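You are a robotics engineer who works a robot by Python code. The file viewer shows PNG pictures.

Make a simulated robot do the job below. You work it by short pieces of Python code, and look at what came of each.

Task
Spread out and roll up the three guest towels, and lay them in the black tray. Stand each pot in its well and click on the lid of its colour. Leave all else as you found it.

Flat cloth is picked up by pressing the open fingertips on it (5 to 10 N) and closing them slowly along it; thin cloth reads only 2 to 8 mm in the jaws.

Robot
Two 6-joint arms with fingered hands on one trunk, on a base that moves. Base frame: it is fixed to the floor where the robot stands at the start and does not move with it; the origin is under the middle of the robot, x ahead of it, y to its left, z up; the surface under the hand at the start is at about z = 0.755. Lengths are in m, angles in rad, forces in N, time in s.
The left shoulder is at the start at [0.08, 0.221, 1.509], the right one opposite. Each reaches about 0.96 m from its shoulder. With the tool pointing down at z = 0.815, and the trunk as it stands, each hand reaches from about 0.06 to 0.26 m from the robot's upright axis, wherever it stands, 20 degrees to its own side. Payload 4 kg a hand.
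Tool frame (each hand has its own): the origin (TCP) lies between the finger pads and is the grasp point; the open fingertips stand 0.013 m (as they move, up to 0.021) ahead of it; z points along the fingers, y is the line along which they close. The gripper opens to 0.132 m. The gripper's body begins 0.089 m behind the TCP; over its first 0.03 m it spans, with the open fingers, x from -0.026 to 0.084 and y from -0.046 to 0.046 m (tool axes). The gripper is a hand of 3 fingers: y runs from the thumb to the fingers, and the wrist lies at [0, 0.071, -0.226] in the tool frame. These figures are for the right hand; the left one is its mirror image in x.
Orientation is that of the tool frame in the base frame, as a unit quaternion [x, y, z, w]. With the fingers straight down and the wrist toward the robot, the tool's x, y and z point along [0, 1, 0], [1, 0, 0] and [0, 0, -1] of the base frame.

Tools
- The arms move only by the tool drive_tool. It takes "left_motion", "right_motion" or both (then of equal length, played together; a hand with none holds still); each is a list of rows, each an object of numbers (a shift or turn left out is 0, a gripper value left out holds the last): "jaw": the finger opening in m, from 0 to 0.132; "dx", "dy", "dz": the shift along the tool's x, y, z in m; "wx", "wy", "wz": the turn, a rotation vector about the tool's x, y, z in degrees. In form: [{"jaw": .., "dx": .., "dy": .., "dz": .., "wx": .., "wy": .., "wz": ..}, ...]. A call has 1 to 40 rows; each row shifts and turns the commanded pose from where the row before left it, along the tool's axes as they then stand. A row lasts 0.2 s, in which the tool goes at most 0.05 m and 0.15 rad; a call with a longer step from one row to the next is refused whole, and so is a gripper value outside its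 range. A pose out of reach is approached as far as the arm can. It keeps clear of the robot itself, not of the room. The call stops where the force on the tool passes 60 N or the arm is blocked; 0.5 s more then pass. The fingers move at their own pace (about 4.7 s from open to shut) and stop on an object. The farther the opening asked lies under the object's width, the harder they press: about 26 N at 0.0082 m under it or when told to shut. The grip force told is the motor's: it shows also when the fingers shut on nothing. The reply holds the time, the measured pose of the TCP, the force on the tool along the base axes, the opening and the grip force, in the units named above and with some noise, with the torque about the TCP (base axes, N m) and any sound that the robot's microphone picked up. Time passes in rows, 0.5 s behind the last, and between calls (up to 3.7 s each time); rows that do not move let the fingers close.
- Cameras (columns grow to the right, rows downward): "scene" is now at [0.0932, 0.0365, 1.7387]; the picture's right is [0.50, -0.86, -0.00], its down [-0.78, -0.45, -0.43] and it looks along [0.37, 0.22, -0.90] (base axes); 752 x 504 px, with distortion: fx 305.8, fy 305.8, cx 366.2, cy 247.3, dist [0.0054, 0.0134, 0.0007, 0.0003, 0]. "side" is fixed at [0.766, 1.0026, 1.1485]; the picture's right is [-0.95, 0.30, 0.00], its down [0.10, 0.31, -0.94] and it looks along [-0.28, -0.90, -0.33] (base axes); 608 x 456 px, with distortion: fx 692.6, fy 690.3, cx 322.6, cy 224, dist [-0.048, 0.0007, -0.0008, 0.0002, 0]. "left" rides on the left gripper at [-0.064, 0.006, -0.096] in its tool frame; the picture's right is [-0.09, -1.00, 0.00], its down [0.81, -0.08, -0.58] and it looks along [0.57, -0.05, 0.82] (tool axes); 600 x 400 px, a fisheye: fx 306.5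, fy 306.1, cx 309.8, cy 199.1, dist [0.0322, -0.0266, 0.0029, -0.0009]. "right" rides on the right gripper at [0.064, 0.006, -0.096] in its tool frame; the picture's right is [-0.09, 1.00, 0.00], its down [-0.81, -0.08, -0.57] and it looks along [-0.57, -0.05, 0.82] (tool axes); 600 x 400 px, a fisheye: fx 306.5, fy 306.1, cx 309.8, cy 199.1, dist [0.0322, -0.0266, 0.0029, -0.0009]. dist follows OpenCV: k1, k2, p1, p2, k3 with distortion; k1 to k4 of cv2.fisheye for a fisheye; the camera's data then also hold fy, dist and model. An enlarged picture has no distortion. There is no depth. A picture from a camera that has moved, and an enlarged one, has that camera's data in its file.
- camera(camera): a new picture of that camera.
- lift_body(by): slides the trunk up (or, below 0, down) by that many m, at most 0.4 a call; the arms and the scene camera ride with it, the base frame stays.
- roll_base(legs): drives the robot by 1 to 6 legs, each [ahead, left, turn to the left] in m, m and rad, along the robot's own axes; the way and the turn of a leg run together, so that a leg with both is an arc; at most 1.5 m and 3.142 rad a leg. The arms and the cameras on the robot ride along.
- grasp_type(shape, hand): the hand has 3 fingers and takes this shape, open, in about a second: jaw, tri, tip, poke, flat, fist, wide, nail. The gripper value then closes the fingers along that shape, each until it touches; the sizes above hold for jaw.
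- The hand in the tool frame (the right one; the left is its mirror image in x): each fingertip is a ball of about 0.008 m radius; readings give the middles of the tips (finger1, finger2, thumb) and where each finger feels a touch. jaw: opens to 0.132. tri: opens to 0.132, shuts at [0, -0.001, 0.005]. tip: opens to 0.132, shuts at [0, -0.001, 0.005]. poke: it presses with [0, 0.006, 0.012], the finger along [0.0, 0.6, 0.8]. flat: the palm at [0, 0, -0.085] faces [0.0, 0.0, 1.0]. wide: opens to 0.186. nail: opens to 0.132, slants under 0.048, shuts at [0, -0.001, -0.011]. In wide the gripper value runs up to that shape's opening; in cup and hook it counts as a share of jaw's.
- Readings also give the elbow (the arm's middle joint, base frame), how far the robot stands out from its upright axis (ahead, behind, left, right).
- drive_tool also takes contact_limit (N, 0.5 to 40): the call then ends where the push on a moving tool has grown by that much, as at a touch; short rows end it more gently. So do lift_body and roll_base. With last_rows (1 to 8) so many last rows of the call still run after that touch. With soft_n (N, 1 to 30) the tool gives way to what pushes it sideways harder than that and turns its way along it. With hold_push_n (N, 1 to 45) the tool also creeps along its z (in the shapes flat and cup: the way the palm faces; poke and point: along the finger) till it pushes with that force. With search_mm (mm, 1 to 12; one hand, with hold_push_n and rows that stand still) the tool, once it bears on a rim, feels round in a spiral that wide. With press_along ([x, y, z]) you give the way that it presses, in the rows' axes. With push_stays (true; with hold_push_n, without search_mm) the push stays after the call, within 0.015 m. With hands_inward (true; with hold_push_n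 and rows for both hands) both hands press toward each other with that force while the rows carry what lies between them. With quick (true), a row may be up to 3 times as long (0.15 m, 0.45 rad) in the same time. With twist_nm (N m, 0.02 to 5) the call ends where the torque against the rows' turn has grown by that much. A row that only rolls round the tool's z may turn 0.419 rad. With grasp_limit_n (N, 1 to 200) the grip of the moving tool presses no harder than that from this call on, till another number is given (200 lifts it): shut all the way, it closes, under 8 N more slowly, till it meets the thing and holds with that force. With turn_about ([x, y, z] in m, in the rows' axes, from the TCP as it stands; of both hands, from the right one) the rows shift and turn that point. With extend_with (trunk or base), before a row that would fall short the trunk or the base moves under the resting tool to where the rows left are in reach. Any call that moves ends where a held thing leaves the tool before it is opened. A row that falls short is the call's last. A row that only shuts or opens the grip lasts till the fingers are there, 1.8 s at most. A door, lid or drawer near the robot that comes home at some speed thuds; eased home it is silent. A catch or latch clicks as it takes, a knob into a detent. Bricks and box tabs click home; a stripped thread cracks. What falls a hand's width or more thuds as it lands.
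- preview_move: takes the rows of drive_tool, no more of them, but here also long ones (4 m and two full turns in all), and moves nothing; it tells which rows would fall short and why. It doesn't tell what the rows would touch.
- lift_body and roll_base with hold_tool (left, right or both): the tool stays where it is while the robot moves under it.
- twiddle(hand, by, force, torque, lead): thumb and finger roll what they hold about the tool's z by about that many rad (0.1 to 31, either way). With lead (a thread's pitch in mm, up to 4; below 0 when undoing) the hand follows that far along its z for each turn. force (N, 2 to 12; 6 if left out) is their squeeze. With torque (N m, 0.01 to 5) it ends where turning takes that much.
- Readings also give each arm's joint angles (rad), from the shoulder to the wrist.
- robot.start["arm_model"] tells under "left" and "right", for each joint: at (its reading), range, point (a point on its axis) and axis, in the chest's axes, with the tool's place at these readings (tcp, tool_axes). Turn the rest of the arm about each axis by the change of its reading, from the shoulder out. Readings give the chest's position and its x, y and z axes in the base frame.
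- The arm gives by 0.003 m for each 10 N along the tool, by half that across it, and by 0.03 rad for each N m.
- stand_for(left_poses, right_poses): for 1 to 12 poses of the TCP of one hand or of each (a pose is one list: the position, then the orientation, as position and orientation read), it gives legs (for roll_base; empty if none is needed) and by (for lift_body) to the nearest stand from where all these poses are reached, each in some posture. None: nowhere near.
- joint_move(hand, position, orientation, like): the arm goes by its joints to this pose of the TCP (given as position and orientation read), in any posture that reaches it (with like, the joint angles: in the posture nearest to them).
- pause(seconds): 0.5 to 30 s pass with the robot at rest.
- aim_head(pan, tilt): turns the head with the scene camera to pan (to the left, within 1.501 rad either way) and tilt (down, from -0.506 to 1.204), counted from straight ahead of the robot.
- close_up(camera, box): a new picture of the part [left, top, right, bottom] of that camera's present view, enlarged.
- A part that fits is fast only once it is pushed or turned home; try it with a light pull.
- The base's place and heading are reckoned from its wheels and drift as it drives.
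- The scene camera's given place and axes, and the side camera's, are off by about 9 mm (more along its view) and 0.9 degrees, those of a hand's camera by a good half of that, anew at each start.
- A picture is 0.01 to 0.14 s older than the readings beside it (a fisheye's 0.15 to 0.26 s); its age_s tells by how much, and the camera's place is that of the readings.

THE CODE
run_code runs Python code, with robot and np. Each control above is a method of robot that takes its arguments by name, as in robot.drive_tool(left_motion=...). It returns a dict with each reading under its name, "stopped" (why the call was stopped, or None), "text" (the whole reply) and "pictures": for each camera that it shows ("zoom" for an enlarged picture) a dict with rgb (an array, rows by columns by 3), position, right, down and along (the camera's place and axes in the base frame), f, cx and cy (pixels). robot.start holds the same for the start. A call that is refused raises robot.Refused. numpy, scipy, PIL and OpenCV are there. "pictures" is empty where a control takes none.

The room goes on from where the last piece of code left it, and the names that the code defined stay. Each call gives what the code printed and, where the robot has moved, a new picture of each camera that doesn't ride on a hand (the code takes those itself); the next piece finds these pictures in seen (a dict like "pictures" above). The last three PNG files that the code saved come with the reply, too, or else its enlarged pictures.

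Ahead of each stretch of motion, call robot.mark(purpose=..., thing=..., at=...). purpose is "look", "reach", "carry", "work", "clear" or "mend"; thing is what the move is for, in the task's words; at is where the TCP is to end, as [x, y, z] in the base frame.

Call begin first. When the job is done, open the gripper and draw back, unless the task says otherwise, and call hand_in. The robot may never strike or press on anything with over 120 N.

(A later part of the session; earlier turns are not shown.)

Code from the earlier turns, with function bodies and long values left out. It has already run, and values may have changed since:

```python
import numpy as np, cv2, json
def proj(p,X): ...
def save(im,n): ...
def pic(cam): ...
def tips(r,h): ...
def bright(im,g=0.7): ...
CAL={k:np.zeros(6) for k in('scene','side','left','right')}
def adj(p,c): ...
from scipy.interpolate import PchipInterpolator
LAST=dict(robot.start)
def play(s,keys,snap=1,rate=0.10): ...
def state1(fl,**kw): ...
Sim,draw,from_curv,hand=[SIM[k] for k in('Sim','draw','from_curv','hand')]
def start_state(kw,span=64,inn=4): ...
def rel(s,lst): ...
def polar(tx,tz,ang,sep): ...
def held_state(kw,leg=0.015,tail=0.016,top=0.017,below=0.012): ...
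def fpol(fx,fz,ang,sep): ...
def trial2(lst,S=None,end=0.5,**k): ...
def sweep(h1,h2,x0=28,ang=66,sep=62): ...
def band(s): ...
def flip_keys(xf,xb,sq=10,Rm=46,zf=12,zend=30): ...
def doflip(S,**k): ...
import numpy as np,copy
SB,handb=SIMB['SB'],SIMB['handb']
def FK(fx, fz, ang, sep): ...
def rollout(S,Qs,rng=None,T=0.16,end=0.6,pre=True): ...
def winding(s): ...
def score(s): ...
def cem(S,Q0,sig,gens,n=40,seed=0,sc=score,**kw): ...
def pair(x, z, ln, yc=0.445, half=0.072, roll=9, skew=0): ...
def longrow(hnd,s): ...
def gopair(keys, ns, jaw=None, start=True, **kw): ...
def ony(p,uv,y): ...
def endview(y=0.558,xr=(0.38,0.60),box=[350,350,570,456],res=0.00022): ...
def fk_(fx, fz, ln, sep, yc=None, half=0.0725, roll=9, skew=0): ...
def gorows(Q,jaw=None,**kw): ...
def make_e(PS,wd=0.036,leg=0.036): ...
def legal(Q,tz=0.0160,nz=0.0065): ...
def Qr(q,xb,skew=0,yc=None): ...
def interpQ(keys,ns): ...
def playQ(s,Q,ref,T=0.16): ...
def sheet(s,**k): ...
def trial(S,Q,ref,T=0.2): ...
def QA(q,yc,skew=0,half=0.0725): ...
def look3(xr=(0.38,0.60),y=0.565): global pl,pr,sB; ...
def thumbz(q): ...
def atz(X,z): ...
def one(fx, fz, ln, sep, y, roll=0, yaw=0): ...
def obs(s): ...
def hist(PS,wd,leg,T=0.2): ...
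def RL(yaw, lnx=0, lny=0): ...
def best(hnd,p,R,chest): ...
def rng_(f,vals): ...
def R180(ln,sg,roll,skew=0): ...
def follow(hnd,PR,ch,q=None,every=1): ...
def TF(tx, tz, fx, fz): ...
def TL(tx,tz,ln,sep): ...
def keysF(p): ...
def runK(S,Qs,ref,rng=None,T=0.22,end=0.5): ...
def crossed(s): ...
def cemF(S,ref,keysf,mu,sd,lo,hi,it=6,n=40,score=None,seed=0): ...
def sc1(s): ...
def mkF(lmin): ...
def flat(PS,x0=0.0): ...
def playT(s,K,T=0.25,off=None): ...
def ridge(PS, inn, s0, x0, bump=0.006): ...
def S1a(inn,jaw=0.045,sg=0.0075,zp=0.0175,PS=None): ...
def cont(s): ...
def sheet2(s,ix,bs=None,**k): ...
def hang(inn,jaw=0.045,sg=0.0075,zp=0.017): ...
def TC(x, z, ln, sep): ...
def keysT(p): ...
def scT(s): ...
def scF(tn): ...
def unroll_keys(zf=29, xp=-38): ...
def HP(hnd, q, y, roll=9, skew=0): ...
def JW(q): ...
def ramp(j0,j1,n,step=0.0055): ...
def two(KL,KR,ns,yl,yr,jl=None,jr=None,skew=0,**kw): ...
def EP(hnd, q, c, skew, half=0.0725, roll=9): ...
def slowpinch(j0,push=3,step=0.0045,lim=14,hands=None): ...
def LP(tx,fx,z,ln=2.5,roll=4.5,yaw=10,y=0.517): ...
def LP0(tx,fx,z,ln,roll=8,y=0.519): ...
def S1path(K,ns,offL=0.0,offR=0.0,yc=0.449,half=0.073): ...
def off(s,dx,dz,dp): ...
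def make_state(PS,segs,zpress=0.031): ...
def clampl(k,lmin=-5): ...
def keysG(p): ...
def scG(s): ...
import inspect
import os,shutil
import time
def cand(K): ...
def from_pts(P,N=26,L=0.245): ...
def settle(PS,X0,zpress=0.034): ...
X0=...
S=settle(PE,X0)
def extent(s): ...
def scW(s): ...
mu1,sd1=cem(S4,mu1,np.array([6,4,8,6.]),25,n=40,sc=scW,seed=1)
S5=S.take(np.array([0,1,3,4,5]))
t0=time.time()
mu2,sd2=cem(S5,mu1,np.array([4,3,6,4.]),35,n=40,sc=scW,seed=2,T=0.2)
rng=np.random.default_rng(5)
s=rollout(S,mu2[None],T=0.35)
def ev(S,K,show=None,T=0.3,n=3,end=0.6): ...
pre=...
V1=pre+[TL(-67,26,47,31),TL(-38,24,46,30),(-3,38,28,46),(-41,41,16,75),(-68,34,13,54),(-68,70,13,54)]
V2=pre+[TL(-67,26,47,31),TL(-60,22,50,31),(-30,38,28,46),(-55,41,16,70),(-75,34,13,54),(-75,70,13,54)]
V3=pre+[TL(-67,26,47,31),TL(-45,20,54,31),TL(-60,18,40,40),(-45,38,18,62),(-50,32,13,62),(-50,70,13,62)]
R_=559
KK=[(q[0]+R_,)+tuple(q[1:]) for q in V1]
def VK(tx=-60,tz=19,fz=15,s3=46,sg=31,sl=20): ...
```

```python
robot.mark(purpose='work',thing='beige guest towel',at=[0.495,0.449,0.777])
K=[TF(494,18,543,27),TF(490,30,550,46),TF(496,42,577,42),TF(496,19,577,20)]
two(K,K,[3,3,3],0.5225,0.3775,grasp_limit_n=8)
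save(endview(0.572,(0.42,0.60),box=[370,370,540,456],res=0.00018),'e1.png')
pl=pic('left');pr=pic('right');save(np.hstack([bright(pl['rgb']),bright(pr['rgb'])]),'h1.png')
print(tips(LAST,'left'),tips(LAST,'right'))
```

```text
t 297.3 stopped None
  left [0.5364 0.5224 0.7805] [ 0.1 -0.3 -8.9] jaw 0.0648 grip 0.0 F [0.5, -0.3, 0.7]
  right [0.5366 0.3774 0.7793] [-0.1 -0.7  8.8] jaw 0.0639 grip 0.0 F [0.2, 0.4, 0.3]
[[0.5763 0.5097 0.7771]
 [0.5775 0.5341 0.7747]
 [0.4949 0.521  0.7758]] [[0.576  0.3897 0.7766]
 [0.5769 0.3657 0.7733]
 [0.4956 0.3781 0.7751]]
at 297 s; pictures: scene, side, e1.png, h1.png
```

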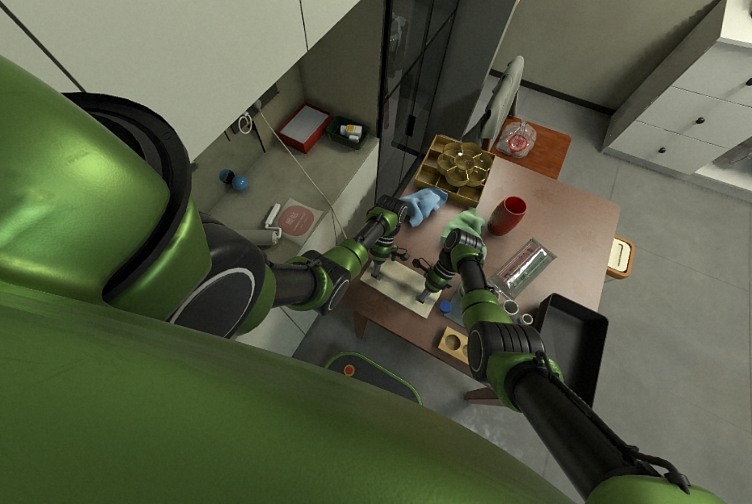

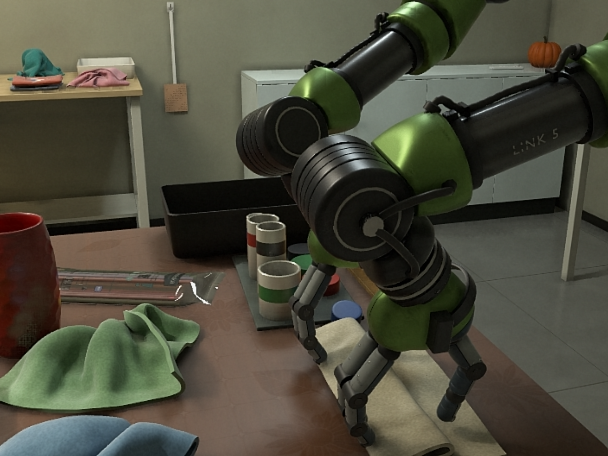

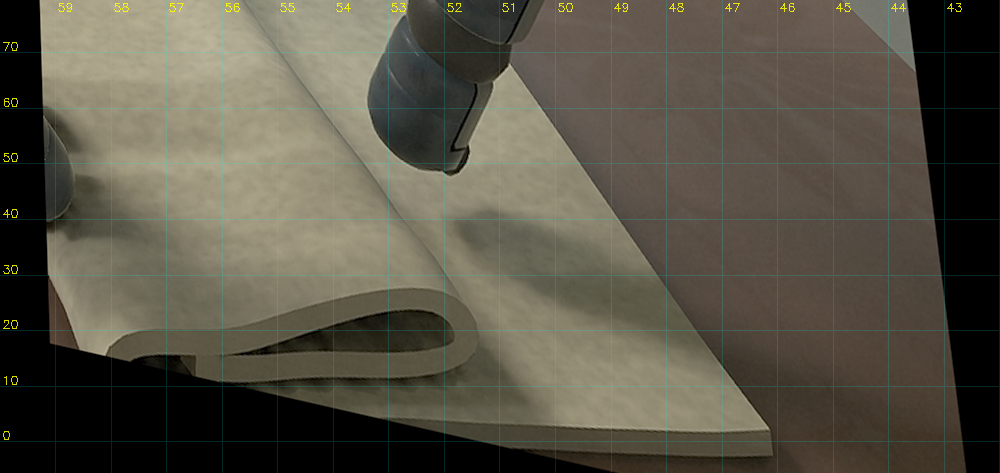

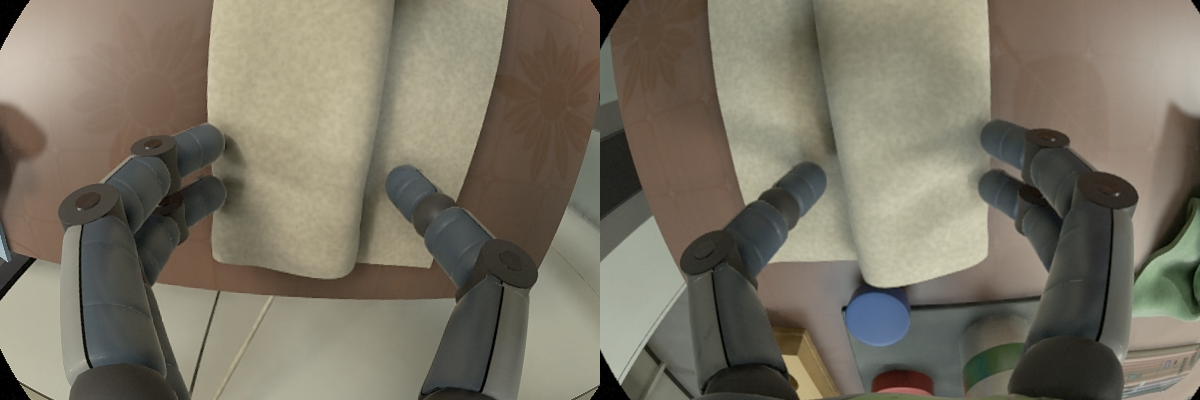

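```python
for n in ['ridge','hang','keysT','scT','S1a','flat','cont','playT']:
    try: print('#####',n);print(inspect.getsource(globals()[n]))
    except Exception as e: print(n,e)
import itertools
G=np.array([[Lg,kf,mc,0.3,1.2] for Lg in(0.015,0.018,0.021) for kf in(15,25,35,50) for mc in(0.7,1.1)])
s=SB(np.tile(X0+0.462,(len(G),1)),G);E=np.diff(s.X,axis=1);s.tp=np.angle(E[:,1:]*E[:,:-1].conj())
K=[TF(490,18,543,46),TF(494,18,543,36),TF(494,18,543,29),TF(494,18,543,29),TF(490,30,550,46),TF(496,42,577,42),TF(496,19,577,20),TF(496,19,577,20)]
playQ(s,K,np.zeros(len(G)),[0.02,0.05,0.3,0.6,0.6,0.6,0.3])
for b in range(len(G)):
    X=s.X[b]*1e3;fr=[f[0][b]*1e3 for f in s.frames]
    print(G[b,:3],'rear',[round(f.real.max()+2.4) for f in fr[2:]],'front',round(obs(s)[b,1]),'h',round(X.imag.max()+2.4),'inner',np.round(X[-1]),'end',round(X[0].real),'turns %.2f'%s.turns()[b])
```

```text
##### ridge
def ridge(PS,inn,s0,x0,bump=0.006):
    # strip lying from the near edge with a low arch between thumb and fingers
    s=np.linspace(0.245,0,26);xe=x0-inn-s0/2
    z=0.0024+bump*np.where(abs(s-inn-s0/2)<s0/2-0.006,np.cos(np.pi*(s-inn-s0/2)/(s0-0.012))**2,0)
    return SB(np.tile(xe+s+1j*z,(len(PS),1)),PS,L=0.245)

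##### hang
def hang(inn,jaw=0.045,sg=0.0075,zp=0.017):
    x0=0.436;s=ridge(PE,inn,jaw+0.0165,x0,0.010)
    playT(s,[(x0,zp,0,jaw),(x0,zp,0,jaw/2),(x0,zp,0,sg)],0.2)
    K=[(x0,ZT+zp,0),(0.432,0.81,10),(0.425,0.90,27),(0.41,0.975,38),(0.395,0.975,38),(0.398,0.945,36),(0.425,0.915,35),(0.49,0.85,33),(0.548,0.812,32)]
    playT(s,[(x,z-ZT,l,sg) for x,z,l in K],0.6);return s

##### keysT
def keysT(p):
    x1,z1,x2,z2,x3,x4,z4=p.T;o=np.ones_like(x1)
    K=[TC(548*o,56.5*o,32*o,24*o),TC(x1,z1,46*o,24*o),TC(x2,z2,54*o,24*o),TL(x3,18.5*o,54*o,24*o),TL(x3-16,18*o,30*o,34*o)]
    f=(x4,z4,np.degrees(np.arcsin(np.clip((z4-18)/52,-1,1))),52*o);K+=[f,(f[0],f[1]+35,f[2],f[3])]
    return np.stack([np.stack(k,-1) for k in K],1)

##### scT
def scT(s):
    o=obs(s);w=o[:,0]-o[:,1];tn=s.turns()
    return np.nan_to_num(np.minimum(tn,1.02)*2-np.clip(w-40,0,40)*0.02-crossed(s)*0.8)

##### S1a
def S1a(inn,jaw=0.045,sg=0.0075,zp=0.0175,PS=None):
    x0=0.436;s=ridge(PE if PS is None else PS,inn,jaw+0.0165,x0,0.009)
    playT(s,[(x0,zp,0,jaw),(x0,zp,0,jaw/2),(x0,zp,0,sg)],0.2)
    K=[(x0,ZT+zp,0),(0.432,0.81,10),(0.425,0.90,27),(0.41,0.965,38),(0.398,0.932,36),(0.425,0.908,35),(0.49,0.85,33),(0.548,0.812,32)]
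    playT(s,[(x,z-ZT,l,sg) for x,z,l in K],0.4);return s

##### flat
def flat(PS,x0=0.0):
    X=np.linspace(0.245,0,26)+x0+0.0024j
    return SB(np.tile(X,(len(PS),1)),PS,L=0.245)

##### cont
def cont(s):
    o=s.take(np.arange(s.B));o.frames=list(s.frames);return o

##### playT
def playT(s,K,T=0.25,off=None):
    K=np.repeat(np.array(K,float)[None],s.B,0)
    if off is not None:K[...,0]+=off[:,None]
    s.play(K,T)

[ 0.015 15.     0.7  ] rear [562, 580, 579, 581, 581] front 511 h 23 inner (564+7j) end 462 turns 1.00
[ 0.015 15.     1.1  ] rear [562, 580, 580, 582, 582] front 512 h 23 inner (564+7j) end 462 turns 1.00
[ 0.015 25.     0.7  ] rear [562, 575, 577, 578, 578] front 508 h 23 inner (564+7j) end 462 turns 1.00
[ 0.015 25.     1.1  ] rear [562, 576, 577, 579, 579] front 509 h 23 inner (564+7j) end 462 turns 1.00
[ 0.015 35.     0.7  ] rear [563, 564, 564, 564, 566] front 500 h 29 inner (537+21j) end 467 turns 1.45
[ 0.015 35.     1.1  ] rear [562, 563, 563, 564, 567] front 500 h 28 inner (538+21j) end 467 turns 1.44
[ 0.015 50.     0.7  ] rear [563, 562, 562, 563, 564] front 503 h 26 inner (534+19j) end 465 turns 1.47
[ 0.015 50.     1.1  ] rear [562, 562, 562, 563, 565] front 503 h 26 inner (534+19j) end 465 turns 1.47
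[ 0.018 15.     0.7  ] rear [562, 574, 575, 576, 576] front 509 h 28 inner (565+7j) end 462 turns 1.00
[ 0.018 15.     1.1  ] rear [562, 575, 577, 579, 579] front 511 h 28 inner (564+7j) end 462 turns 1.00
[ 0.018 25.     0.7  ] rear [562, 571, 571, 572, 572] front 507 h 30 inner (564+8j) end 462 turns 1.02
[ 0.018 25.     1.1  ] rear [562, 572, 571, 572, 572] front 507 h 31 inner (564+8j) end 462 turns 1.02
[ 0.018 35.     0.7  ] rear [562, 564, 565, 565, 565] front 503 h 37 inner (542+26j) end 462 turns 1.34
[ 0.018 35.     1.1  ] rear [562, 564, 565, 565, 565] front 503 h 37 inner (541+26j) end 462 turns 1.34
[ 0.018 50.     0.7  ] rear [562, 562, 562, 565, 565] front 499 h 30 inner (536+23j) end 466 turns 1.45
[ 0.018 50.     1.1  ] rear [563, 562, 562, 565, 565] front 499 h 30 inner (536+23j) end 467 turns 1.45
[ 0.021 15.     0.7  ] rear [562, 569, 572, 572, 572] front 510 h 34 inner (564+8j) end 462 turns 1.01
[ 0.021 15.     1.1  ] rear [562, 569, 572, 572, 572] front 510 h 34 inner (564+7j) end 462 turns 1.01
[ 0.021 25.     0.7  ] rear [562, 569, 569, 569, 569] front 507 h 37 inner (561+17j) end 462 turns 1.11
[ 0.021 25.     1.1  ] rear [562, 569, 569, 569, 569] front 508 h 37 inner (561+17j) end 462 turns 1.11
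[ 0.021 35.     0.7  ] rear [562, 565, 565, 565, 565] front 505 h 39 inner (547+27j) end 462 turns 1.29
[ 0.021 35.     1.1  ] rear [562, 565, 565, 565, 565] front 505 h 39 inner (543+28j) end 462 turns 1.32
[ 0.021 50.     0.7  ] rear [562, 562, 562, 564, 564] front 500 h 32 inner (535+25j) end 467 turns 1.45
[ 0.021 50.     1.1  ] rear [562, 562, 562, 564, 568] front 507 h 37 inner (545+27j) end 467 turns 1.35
at 297 s; pictures: none, as the robot has not moved
```

```python
PN=np.array([[0.015,15,0.9,0.3,1.2],[0.014,20,1.1,0.28,1.2],[0.016,14,0.8,0.33,1.1],[0.013,15,1.0,0.3,1.3],[0.015,22,0.7,0.26,1.0],[0.0145,10,1.2,0.32,1.3]])
def held(PS,flap,top,ln=32,sep=24,tcp=(548,56.5)):
    # the ridge sits in the pinch, the tail hangs and lies toward the robot
    N=26;ds=245/25;l=np.radians(ln);d=np.sin(l)-1j*np.cos(l);n=np.cos(l)+1j*np.sin(l);c=tcp[0]+1j*tcp[1]+4.5*d
    cr=c-top*d
    P=[cr+flap*d-2.4*n,cr+6*d-3.2*n,cr+1*d,cr+6*d+3.2*n,c+2.4*n,c+8*d+2.4*n]
    q=P[-1];P+=[q+5-14j,q.real+3+0.45j*q.imag,q.real-8+6j,q.real-25+2.4j,q.real-60+2.4j,q.real-260+2.4j]
    P=np.array(P);u=np.r_[0,np.cumsum(abs(np.diff(P)))];cs=PchipInterpolator(u,np.c_[P.real,P.imag],axis=0);q=cs(np.linspace(0,u[-1],2000))@np.array([1,1j])
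    X=[q[0]];i=0
    for k in range(N-1):
        while abs(q[i]-X[-1])<ds:i+=1
        X.append(X[-1]+(q[i]-X[-1])/abs(q[i]-X[-1])*ds)
    s=SB(np.tile(np.array(X[::-1])/1e3,(len(PS),1)),PS);E=np.diff(s.X,axis=1);s.tp=np.angle(E[:,1:]*E[:,:-1].conj())
    k=TC(tcp[0],tcp[1],ln,sep);playQ(s,[k,k],np.zeros(s.B),0.4);s.frames=[];return s
def cat(L):
    o=L[0].take(np.arange(L[0].B))
    for a in SB.ARR:setattr(o,a,np.concatenate([getattr(x,a) for x in L]))
    o.B=len(o.X);return o
def showS(s,name,xr=(0.42,0.60),rows=None,sc=None):
    nf=len(s.frames);sc=sc or min(900,int(1560/nf/(xr[1]-xr[0])))
    save(np.vstack([np.array(draw(s.show(b),cols=nf,xr=xr,sc=sc)) for b in (range(s.B) if rows is None else rows)]),name)
H=cat([held(PN,34,40),held(PN,28,32)])
tuck=[TC(548,56.5,32,24),TC(565,47,48,24),TC(562,37,54,24),TL(545,19,54,24),TL(533,18.5,36,25),TF(518,17.3,550,28.5),TF(504,17,547,24.5),TF(504,57,547,64.5)]
s=trial(H,tuck,np.zeros(H.B),0.3);print(np.round(obs(s)),np.round(s.turns(),2));showS(s,'m1.png',rows=[0,1,2,6,7,8],xr=(0.46,0.62))
```

```text
[[586. 562. 425.]
 [589. 565. 425.]
 [588. 556. 425.]
 [591. 569. 425.]
 [585. 561. 425.]
 [588. 565. 425.]
 [580. 558. 406.]
 [580. 557. 406.]
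 [579. 547. 406.]
 [580. 557. 406.]
 [581. 550. 406.]
 [583. 561. 406.]] [0.5 0.5 0.5 0.5 0.5 0.5 0.5 0.5 0.5 0.5 0.5 0.5]
at 297 s; pictures: m1.png
```

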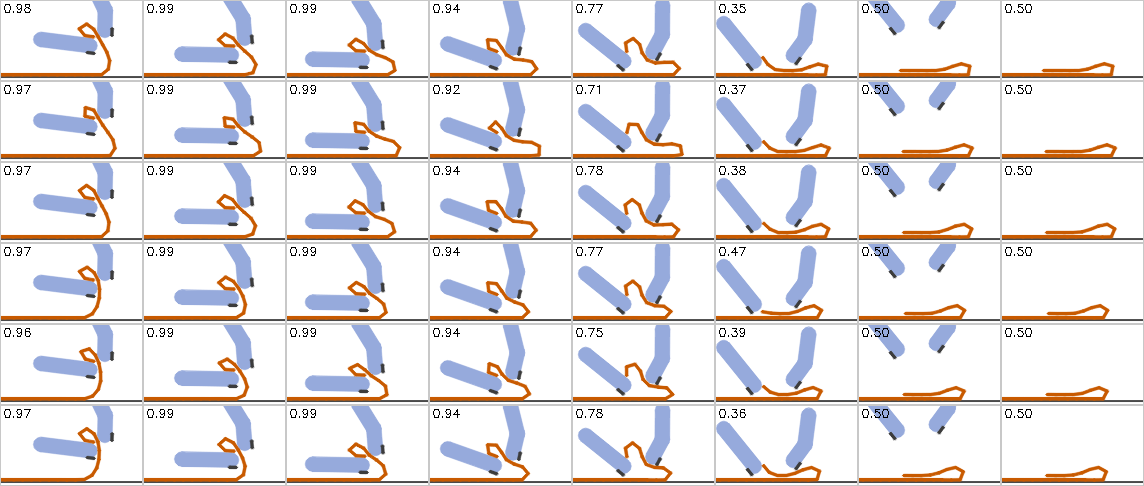

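```python
fs=sorted(os.listdir('pics'),key=lambda f:os.path.getmtime('pics/'+f));print(len(fs));print(fs[-130:])
```

```text
1094
['567_scene.json', '010_zoom.png', '394_zoom.json', '625_right.json', '272_scene.json', '401_zoom.png', '447_zoom.json', '343_side.json', '131_side.json', '013_zoom.png', '627_scene.png', '159_right.png', '376_zoom.json', '424_left.png', '111_left.png', '610_left.png', '145_side.json', '425_right.json', '066_zoom.png', '172_side.json', '553_scene.png', '557_left.json', '132_zoom.png', '315_scene.json', '455_side.png', '523_left.png', '082_zoom.png', '196_scene.png', '275_left.png', '003_zoom.png', '613_side.json', '113_side.json', '531_right.json', '102_zoom.json', '611_right.json', '613_scene.json', '540_scene.json', '520_side.json', '343_scene.png', '624_left.json', '189_scene.json', '220_zoom.json', '343_scene.json', '533_side.json', '396_right.png', '034_scene.json', '536_zoom.json', '513_scene.json', '164_side.png', '017_zoom.png', '520_scene.json', '305_left.png', '609_zoom.json', '009_zoom.json', '553_side.json', '583_right.json', '642_left.png', '091_zoom.json', '518_scene.json', '229_right.png', '002_zoom.png', '449_right.png', '582_left.json', '322_scene.png', '139_side.png', '419_right.json', '599_scene.json', '126_scene.png', '410_right.json', '034_side.png', '162_zoom.png', '212_side.png', '569_side.png', '573_left.png', '454_zoom.png', '054_zoom.png', '476_zoom.json', '588_zoom.png', '461_scene.json', '202_zoom.png', '019_zoom.png', '209_zoom.png', '213_zoom.png', '144_zoom.png', '336_side.png', '026_zoom.png', '272_scene.png', '592_scene.png', '139_scene.json', '387_zoom.png', '419_right.png', '005_zoom.json', '015_zoom.png', '255_side.json', '627_side.png', '124_zoom.png', '277_side.json', '436_right.json', '178_zoom.png', '569_scene.png',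 '184_side.png', '644_zoom.png', '348_right.json', '157_side.json', '398_scene.png', '001_scene.json', '603_left.png', '394_zoom.png', '374_left.png', '068_zoom.json', '404_zoom.json', '357_side.png', '377_scene.png', '000_right.json', '203_left.png', '426_side.json', '506_zoom.json', '000_side.png', '382_right.json', '125_zoom.json', '164_side.json', '313_right.png', '631_left.png', '086_zoom.png', '294_zoom.png', '363_scene.json', '346_zoom.json', '604_right.png', '620_scene.png', '445_scene.png']
at 297 s; pictures: none, as the robot has not moved
```

```python
import json
from PIL import Image
L=[]
for f in sorted(os.listdir('pics')):
    if f.endswith('zoom.json') and int(f[:3])>=540:
        j=json.load(open('pics/'+f))
        if j['position'][1]>0.9:L.append(f[:3])
print(L,j.keys())
def oldend(n,y=0.572,xr=(0.42,0.60),res=0.00036):
    j=json.load(open('pics/%s_zoom.json'%n));p={k:(np.array(v) if isinstance(v,list) else v) for k,v in j.items()};p['rgb']=np.array(Image.open('pics/%s_zoom.png'%n).convert('RGB'));p=adj(p,CAL['side'])
    xs=np.arange(xr[1],xr[0],-res);zs=np.arange(0.845,0.75,-res);X=np.stack(np.broadcast_arrays(xs[None],y,zs[:,None]),-1);uv=proj(p,X).astype(np.float32)
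    im=bright(cv2.remap(p['rgb'],uv[...,0],uv[...,1],cv2.INTER_CUBIC)).copy()
    for x in np.arange(np.ceil(xr[0]*50)/50,xr[1],0.02):
        c=int((xr[1]-x)/res);cv2.line(im,(c,im.shape[0]-8),(c,im.shape[0]),(0,255,255),1);cv2.putText(im,'%d'%round(x*100),(c+2,im.shape[0]-2),0,0.35,(255,255,0),1)
    cv2.putText(im,n,(3,14),0,0.5,(255,255,0),1);return im
ims=[oldend(n) for n in L[-15:]]
while len(ims)%3:ims.append(ims[0]*0)
save(np.vstack([np.hstack(ims[i:i+3]) for i in range(0,len(ims),3)]),'m1.png')
```

```text
['543', '549', '556', '563', '572', '581', '588', '595', '602', '609', '616', '623', '630', '635', '641', '646', '651'] dict_keys(['position', 'right', 'down', 'along', 'f', 'cx', 'cy', 'age_s'])
at 297 s; pictures: m1.png
```

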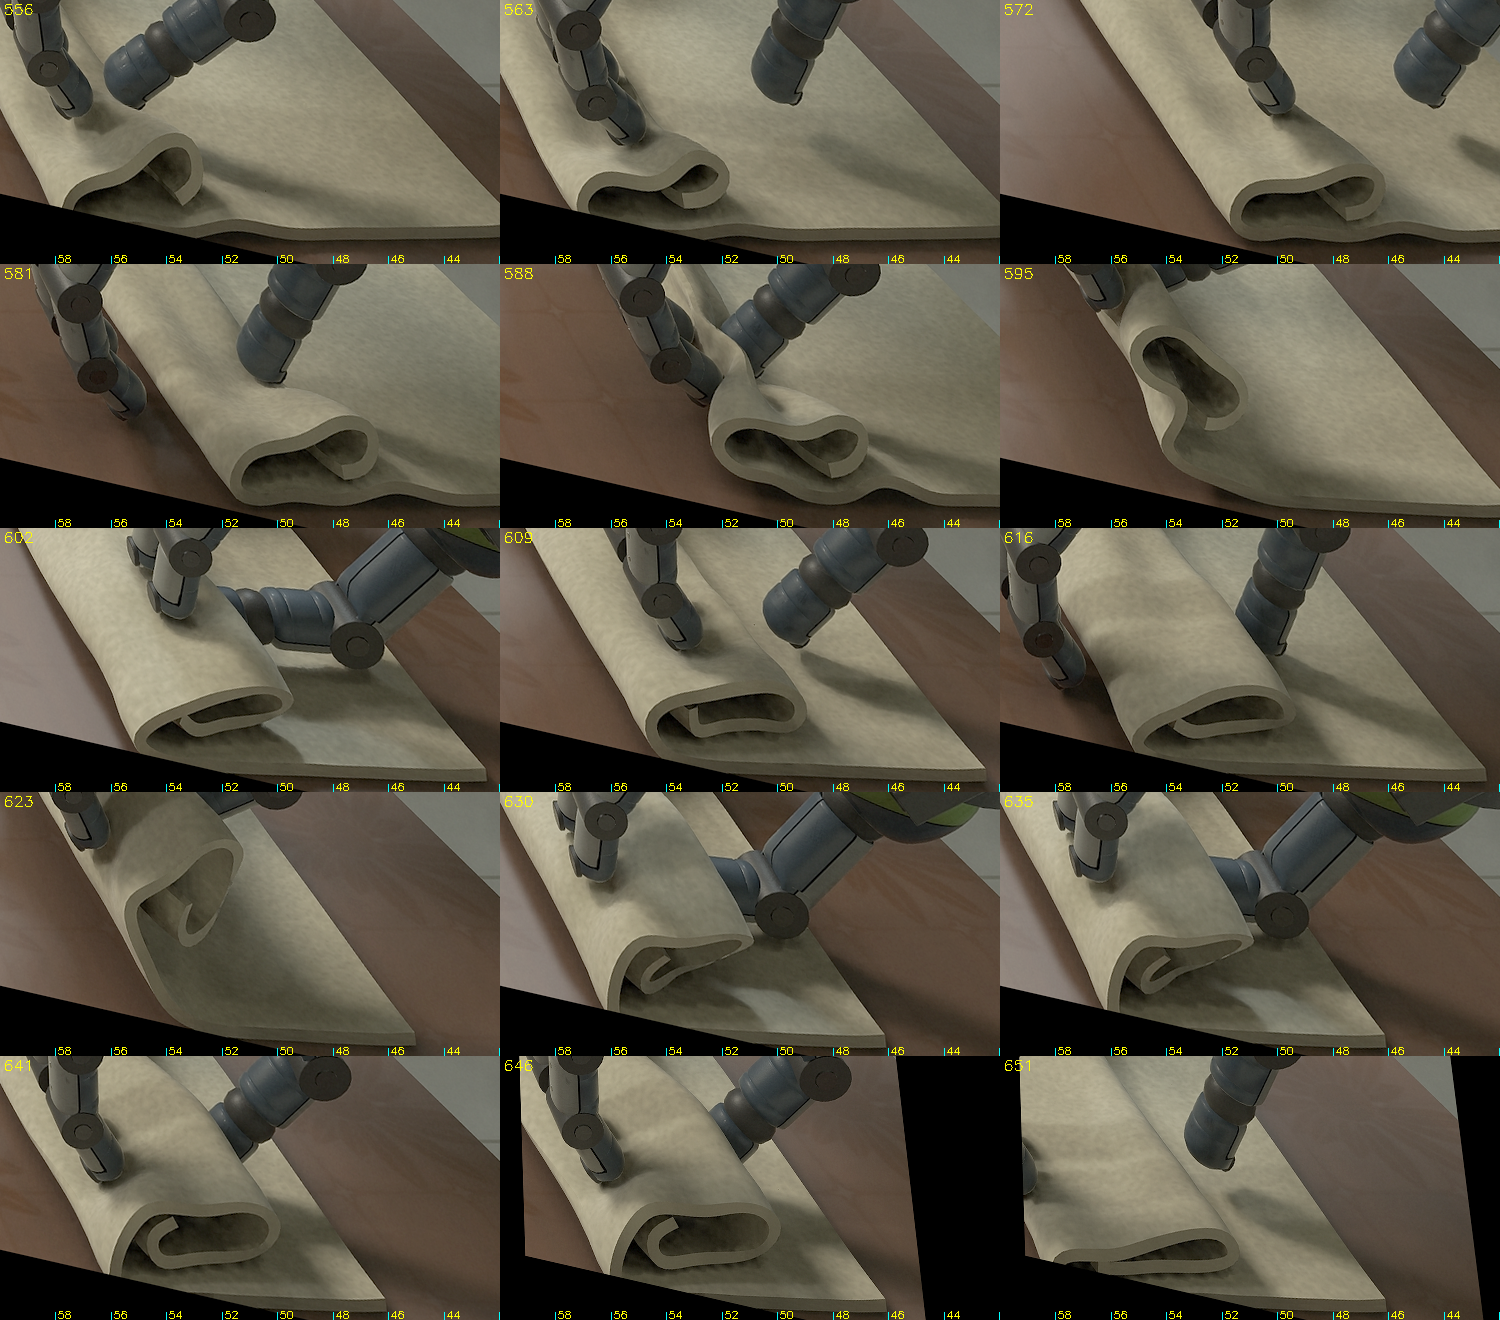

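```python
Xc=from_pts([(0,2.4),(50,2.4),(108,2.4),(116,4),(119,9),(114,14),(102,13),(88,15),(68,21),(58,20),(54,14),(58,8.5),(70,7.3),(104,7.3)])
PN=np.array([[0.015,15,0.9,0.3,1.2],[0.014,22,1.1,0.28,1.2],[0.016,18,0.8,0.33,1.1],[0.0135,17,1.0,0.3,1.3],[0.015,27,0.7,0.26,1.0],[0.0145,12,1.2,0.32,1.3]])
SC=settle(PN,Xc);SC.ref=obs(SC)[:,0];print(np.round(obs(SC)),np.round(SC.turns(),2),np.round(SC.X[:,-1]*1e3))
def future(s):
    X=s.X*1e3;z=X.imag;N=s.N;idx=np.arange(N)[None]
    upm=z>7.5;first=np.where(upm.any(1),upm.argmax(1),N-1)[:,None];rol=idx>=first
    xmin=np.where(rol,X.real,1e9).min(1);xmax=np.where(rol,X.real,-1e9).max(1);h=z.max(1)-2.4;w=xmax-xmin
    xc=(xmin+xmax)/2;a=np.exp(-1j*np.linspace(0,np.pi,8,endpoint=False))
    P=np.concatenate([np.where(rol,X,X[:,-1:]),(xmin+0.3*w+2.4j)[:,None],(xmax-0.25*w+2.4j)[:,None]],1);pr=(P[:,:,None]*a).real;per=(pr.max(1)-pr.min(1)).mean(1)*np.pi
    rem=xc-X[:,0].real
    E=np.diff(X,axis=1);th=np.angle(E[:,1:]*E[:,:-1].conj());neg=np.minimum(th+0.25,0).sum(1)
    return s.turns()+rem/(per+15),per,rem,neg
def scN(s):
    f,per,rem,neg=future(s);tn=s.turns()
    return np.nan_to_num(np.where(tn>0.85,f,f-1)+0.15*neg-crossed(s)*1.0-2*np.maximum(abs(s.slide)-0.05,0),nan=-1)
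print(np.round(future(SC),2))
Qa=cand([TF(-85,16,-38,21),TF(-65,16,-38,21),TL(-58,17,20,25),TL(-55,24,50,25),TL(-35,24,54,25),TL(-15,20,54,25),TL(-20,18,45,26),TL(-32,17.5,20,32),TL(-45,17,8,42)])
s=rollout(SC,Qa[None],T=0.25);print(np.round(future(s),2));showS(s,'m1.png',xr=(0.02,0.18))
```

```text
len 0.24768860087697805
[[119.  54.   0.]
 [119.  54.   0.]
 [119.  52.  -0.]
 [120.  54.  -0.]
 [119.  54.   0.]
 [119.  54.  -0.]] [1. 1. 1. 1. 1. 1.] [103.+7.j 103.+7.j 103.+7.j 103.+7.j 103.+7.j 103.+7.j]
[[  1.56   1.56   1.56   1.57   1.56   1.56]
 [134.2  133.54 134.74 132.26 134.13 133.81]
 [ 84.1   83.96  84.16  83.81  84.03  83.95]
 [  0.     0.     0.    -0.     0.     0.  ]]
[[  1.64   1.64   1.79   1.58   1.52   1.58]
 [136.18 136.44 129.6  136.68 138.17 137.54]
 [ 97.19  97.23 114.3   88.41  79.49  88.3 ]
 [  0.    -0.05   0.    -0.02   0.     0.  ]]
at 297 s; pictures: m1.png
```

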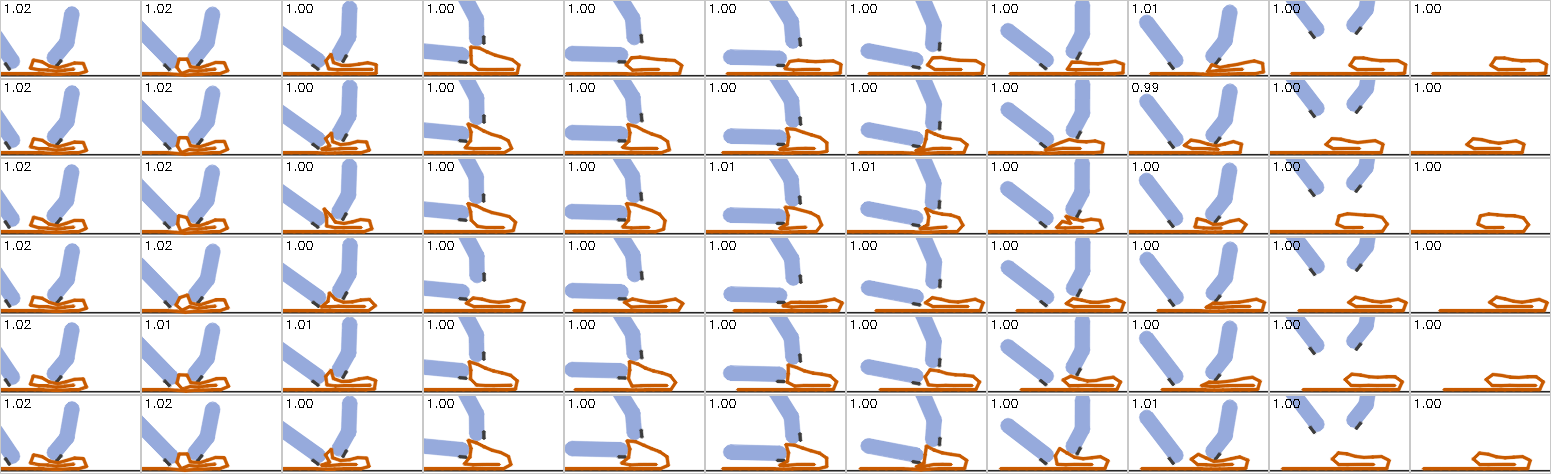

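```python
SC4=SC.take(np.array([0,1,2,5]));SC4.ref=obs(SC4)[:,0]
t0=time.time()
Qb=cand([TF(-85,16,-20,19),TF(-65,16,-25,19),TL(-55,17,12,24),TL(-52,26,40,24),TL(-35,28,54,24),TL(-15,22,54,24),TL(-10,18,50,24),TL(-22,17.5,25,28),TL(-40,17,8,42)])
muA,sdA=cem(SC4,Qb,np.array([7,4,9,4.]),30,n=50,sc=scN,seed=3,T=0.18);print(time.time()-t0);print(np.round(muA).tolist())
s=rollout(SC,muA[None],T=0.3);print(np.round(future(s),2));showS(s,'m1.png',xr=(0.02,0.18))
```

```text
[[1.05 1.08 1.08 1.73 1.72 1.09 1.74 1.75 0.89 1.72 1.17 1.18 1.76 1.76
  1.79 1.79 1.79 1.76 1.78 1.79 1.8  1.83 1.2  1.82 1.81 1.82 1.84 1.14
  1.81 1.19]
 [1.71 1.71 1.76 1.73 1.78 1.75 1.78 1.78 1.77 1.82 1.75 1.75 1.76 1.77
  1.79 1.79 1.8  1.82 1.82 1.81 1.84 1.83 1.82 1.82 1.82 1.84 1.84 1.83
  1.82 1.84]]
161.4896605014801
[[-16.0, 15.0, -1.0, 77.0], [-30.0, 16.0, -1.0, 44.0], [-22.0, 16.0, -1.0, 30.0], [-13.0, 37.0, 12.0, 30.0], [-2.0, 52.0, 28.0, 25.0], [16.0, 44.0, 31.0, 24.0], [23.0, 33.0, 22.0, 29.0], [17.0, 25.0, 7.0, 34.0], [20.0, 20.0, 1.0, 45.0]]
[[  1.9    1.71   1.57   1.73   1.86   1.9 ]
 [122.44 140.92 120.9  140.52 130.91 121.93]
 [123.98 110.54 145.12 112.28 125.68 123.62]
 [  0.    -0.02   0.    -0.18   0.     0.  ]]
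at 297 s; pictures: m1.png
```

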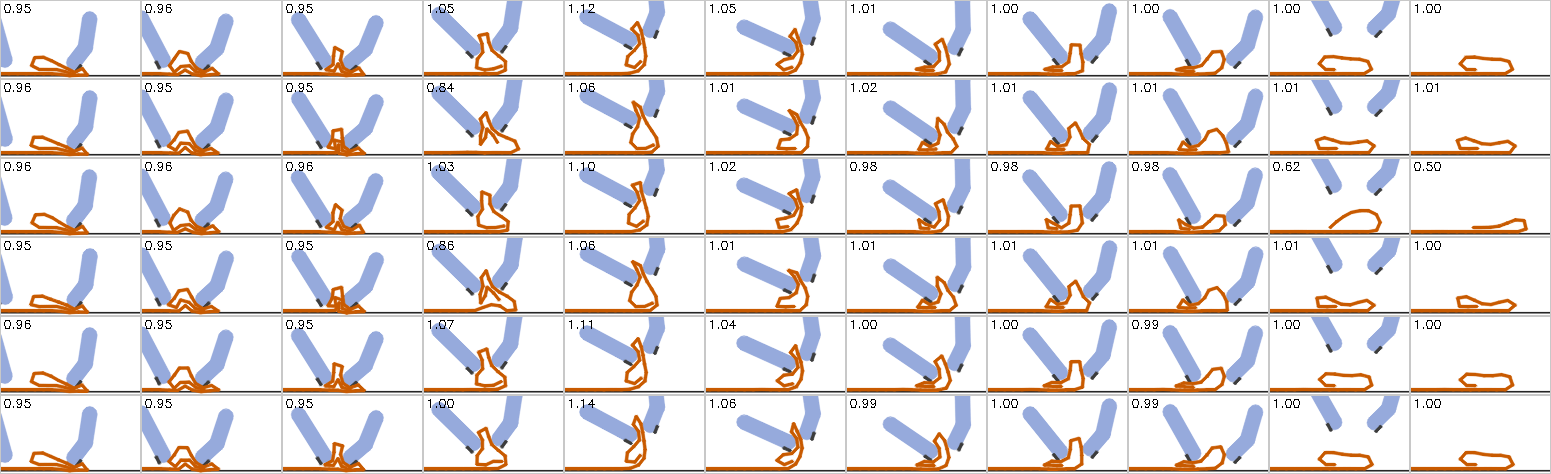

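```python
L=[]
for f in sorted(os.listdir('pics')):
    if f.endswith('zoom.json') and 400<=int(f[:3])<556:
        j=json.load(open('pics/'+f))
        if j['position'][1]>0.9:L.append(f[:3])
print(L)
def old(n,w=390,h=260):
    im=np.array(Image.open('pics/'+n).convert('RGB'));s_=min(w/im.shape[1],h/im.shape[0]);im=cv2.resize(bright(im),None,fx=s_,fy=s_,interpolation=cv2.INTER_AREA);o=np.zeros((h,w,3),np.uint8);o[:im.shape[0],:im.shape[1]]=im[:h,:w];cv2.putText(o,n[:-4],(3,14),0,0.5,(255,255,0),1);return o
def grid(ims,c=4):
    ims=list(ims)
    while len(ims)%c:ims.append(ims[0]*0)
    return np.vstack([np.hstack(ims[i:i+c]) for i in range(0,len(ims),c)])
save(grid([old(n+'_zoom.png') for n in L[-16:]]),'m1.png')
Hs=[f for f in sorted(os.listdir('pics')) if f.endswith(('left.png','right.png')) and 440<=int(f[:3])<556];print(len(Hs))
save(grid([old(n) for n in Hs[-20:]]),'m2.png')
```

```text
['401', '408', '434', '440', '444', '447', '454', '459', '465', '471', '476', '483', '488', '495', '505', '512', '516', '525', '529', '536', '543', '549']
16
at 297 s; pictures: m1.png, m2.png
```

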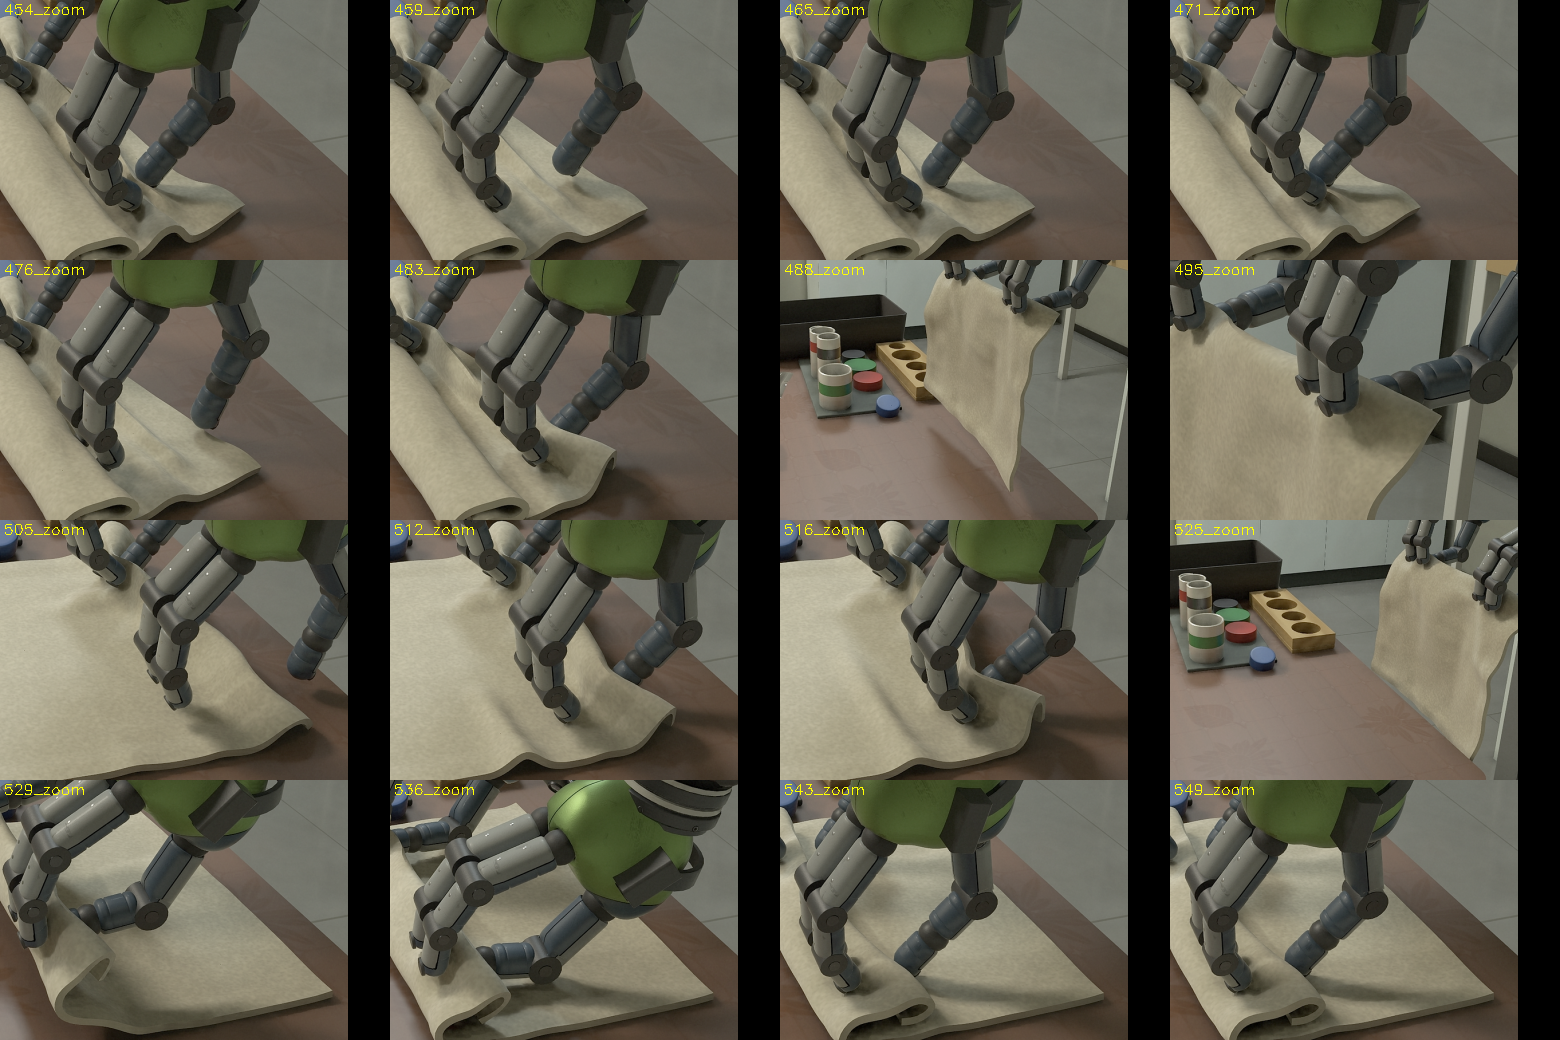

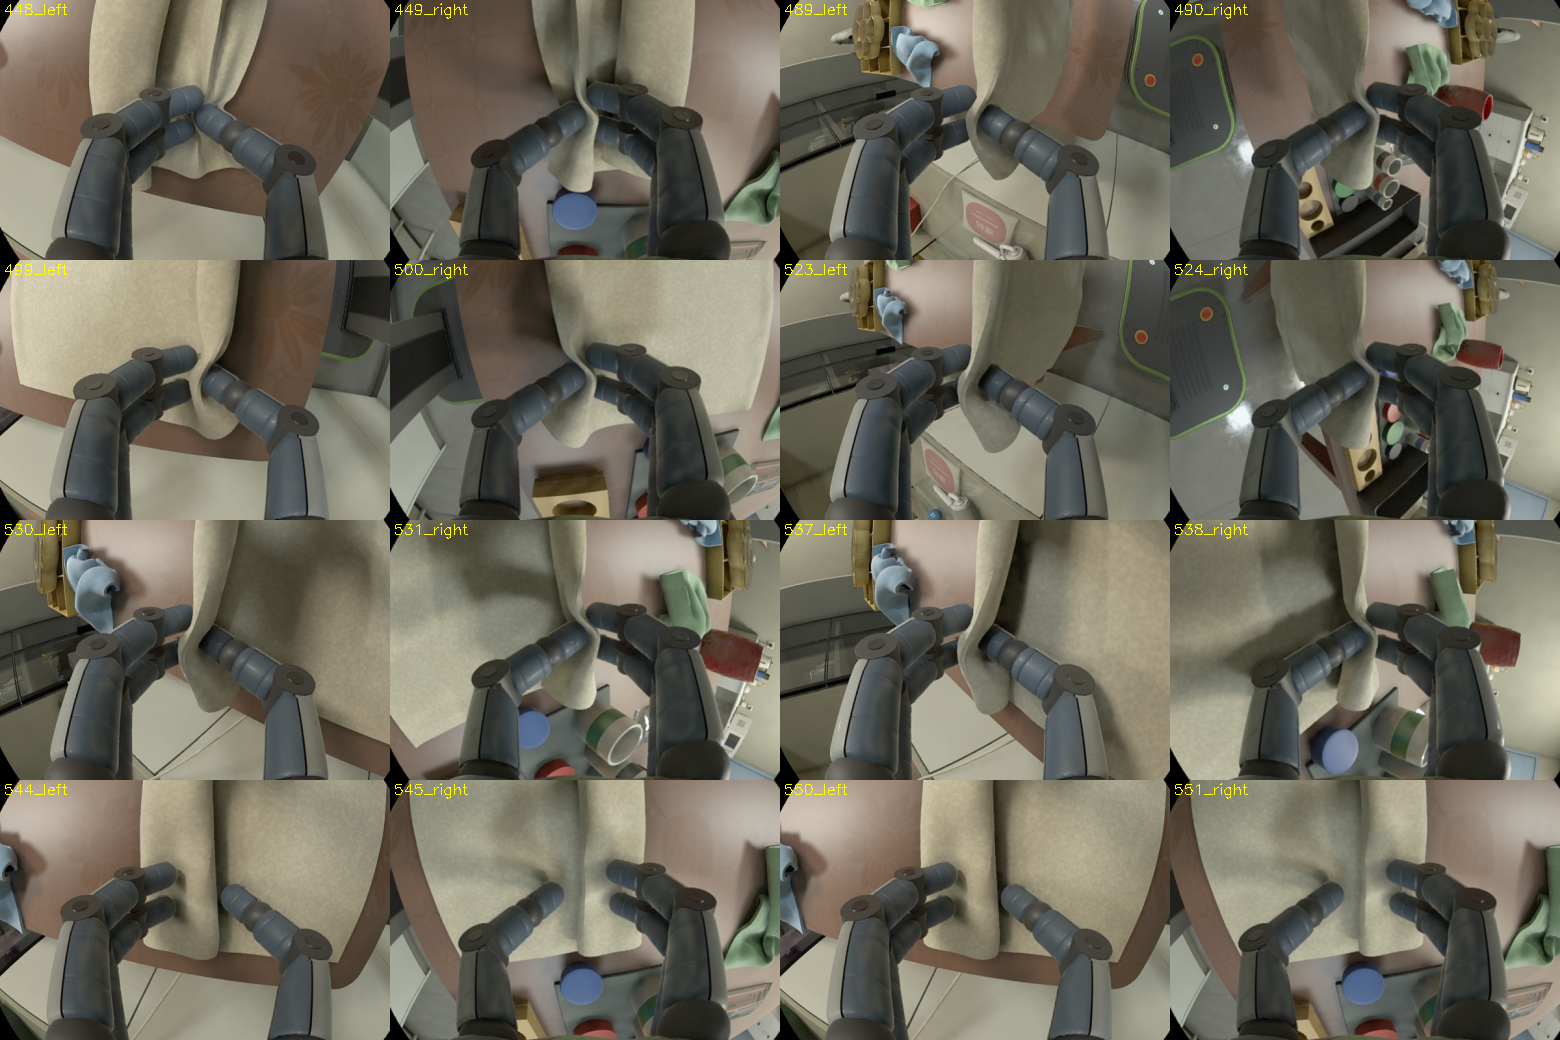

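```python
src=open('simb.py').read()
src=src.replace("ARR=['X','V','par','sg','sc','sf','tp']","ARR=['X','V','par','sg','sc','sf','tp','t0']").replace("s.tp=np.zeros((s.B,s.N-2));","s.tp=np.zeros((s.B,s.N-2));s.t0=np.zeros((s.B,s.N-2));")
src=src.replace("M[:,1:-1]=kb*(th+2*(th-s.tp)","s.t0=np.clip(s.t0,th-tq,th+tq);M[:,1:-1]=kb*(th-s.t0+2*(th-s.tp)").replace("mt=s.par[:,3][:,None];","mt=s.par[:,3][:,None];tq=(s.par[:,5]*s.ds)[:,None];")
open('simc.py','w').write(src)
import importlib,sys
sys.path.insert(0,os.getcwd());import simc;importlib.reload(simc);SB=simc.SB
def mk(PS,P,x0=0):
    import io,contextlib
    with contextlib.redirect_stdout(io.StringIO()):X=from_pts(P)
    s=SB(np.tile(X+x0,(len(PS),1)),PS);E=np.diff(s.X,axis=1);s.tp=np.angle(E[:,1:]*E[:,:-1].conj());return s
def corepts(w,flap,h=19):
    # flat one-turn core, outer width w, rear at x=0
    P=[(-9,2.4),(-3.5,5),(-2.4,9),(-5,14),(-12,15.5),(-w+14,h-3),(-w+7,h-2),(-w+2.4,12),(-w+7,7.4),(-w+7+max(flap-5,2),7.3)]
    l=np.hypot(*np.diff(np.array(P),axis=0).T).sum()*1.02;return [(-9-(245-l),2.4),(-60,2.4),(-25,2.4)]+P
G=np.array([[Lg,kf,0.95,0.3,1.2,ky] for Lg in(0.0135,0.015,0.017) for kf in(8,16,25) for ky in(60,90,130)])
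def crease(s,n=2,a=1.45):
    tq=(s.par[:,5]*s.ds)[:,None];E=np.diff(s.X,axis=1);th=np.angle(E[:,1:]*E[:,:-1].conj())
    s.t0=np.clip(0*th,th-tq,th+tq);return s
# (i) 52 mm core with a short hook, let go
s1=mk(G,corepts(52,15));s1.t0[:,-2:]=np.maximum(1.57-(G[:,5]*s1.ds)[:,None],0);s1.run(1.0)
# (iii) puffy 1.4-turn roll, let go
s3=SB(np.tile(X0,(len(G),1)),G);E=np.diff(s3.X,axis=1);s3.tp=np.angle(E[:,1:]*E[:,:-1].conj());s3.t0[:,-2:]=np.maximum(1.57-(G[:,5]*s1.ds)[:,None],0);s3.run(1.2)
for b in range(len(G)):print(G[b,[0,1,5]],'| core',np.round(obs(s1)[b,:2]),'%.2f'%s1.turns()[b],'| roll',np.round(obs(s3)[b,:2]+462),'h',round(extent(s3)[1][b]),'%.2f'%s3.turns()[b])
```

```text
[ 0.0135  8.     60.    ] | core [178. 126.] 1.00 | roll [562. 502.] h 23 1.53
[ 0.0135  8.     90.    ] | core [179. 127.] 1.00 | roll [562. 502.] h 22 1.51
[  0.0135   8.     130.    ] | core [174. 122.] 1.00 | roll [564. 494.] h 22 1.50
[ 0.0135 16.     60.    ] | core [178. 126.] 1.00 | roll [562. 501.] h 23 1.53
[ 0.0135 16.     90.    ] | core [178. 126.] 1.00 | roll [562. 502.] h 22 1.51
[  0.0135  16.     130.    ] | core [174. 122.] 1.00 | roll [563. 494.] h 25 1.46
[ 0.0135 25.     60.    ] | core [177. 124.] 1.00 | roll [562. 500.] h 23 1.53
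[ 0.0135 25.     90.    ] | core [176. 123.] 1.00 | roll [562. 501.] h 23 1.51
[  0.0135  25.     130.    ] | core [174. 122.] 1.00 | roll [562. 495.] h 27 1.43
[ 0.015  8.    60.   ] | core [178. 126.] 1.00 | roll [562. 501.] h 22 1.52
[ 0.015  8.    90.   ] | core [177. 125.] 1.00 | roll [562. 501.] h 23 1.48
[  0.015   8.    130.   ] | core [174. 123.] 1.00 | roll [580. 509.] h 21 1.01
[ 0.015 16.    60.   ] | core [177. 124.] 1.00 | roll [562. 500.] h 23 1.51
[ 0.015 16.    90.   ] | core [175. 123.] 1.00 | roll [562. 499.] h 25 1.46
[  0.015  16.    130.   ] | core [174. 123.] 1.00 | roll [576. 505.] h 22 1.02
[ 0.015 25.    60.   ] | core [175. 122.] 1.00 | roll [562. 498.] h 24 1.50
[ 0.015 25.    90.   ] | core [174. 122.] 1.00 | roll [561. 493.] h 27 1.44
[  0.015  25.    130.   ] | core [174. 122.] 1.00 | roll [571. 505.] h 26 1.04
[ 0.017  8.    60.   ] | core [176. 124.] 1.00 | roll [562. 499.] h 26 1.45
[ 0.017  8.    90.   ] | core [175. 124.] 0.99 | roll [561. 495.] h 29 1.38
[  0.017   8.    130.   ] | core [187. 143.] 0.61 | roll [578. 512.] h 28 1.03
[ 0.017 16.    60.   ] | core [175. 122.] 1.00 | roll [561. 497.] h 26 1.45
[ 0.017 16.    90.   ] | core [174. 123.] 1.00 | roll [561. 495.] h 30 1.37
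[  0.017  16.    130.   ] | core [186. 142.] 0.64 | roll [571. 506.] h 29 1.04
[ 0.017 25.    60.   ] | core [174. 122.] 1.00 | roll [561. 494.] h 28 1.43
[ 0.017 25.    90.   ] | core [174. 122.] 1.00 | roll [560. 495.] h 30 1.38
[  0.017  25.    130.   ] | core [181. 136.] 0.75 | roll [569. 505.] h 32 1.19
at 297 s; pictures: none, as the robot has not moved
```

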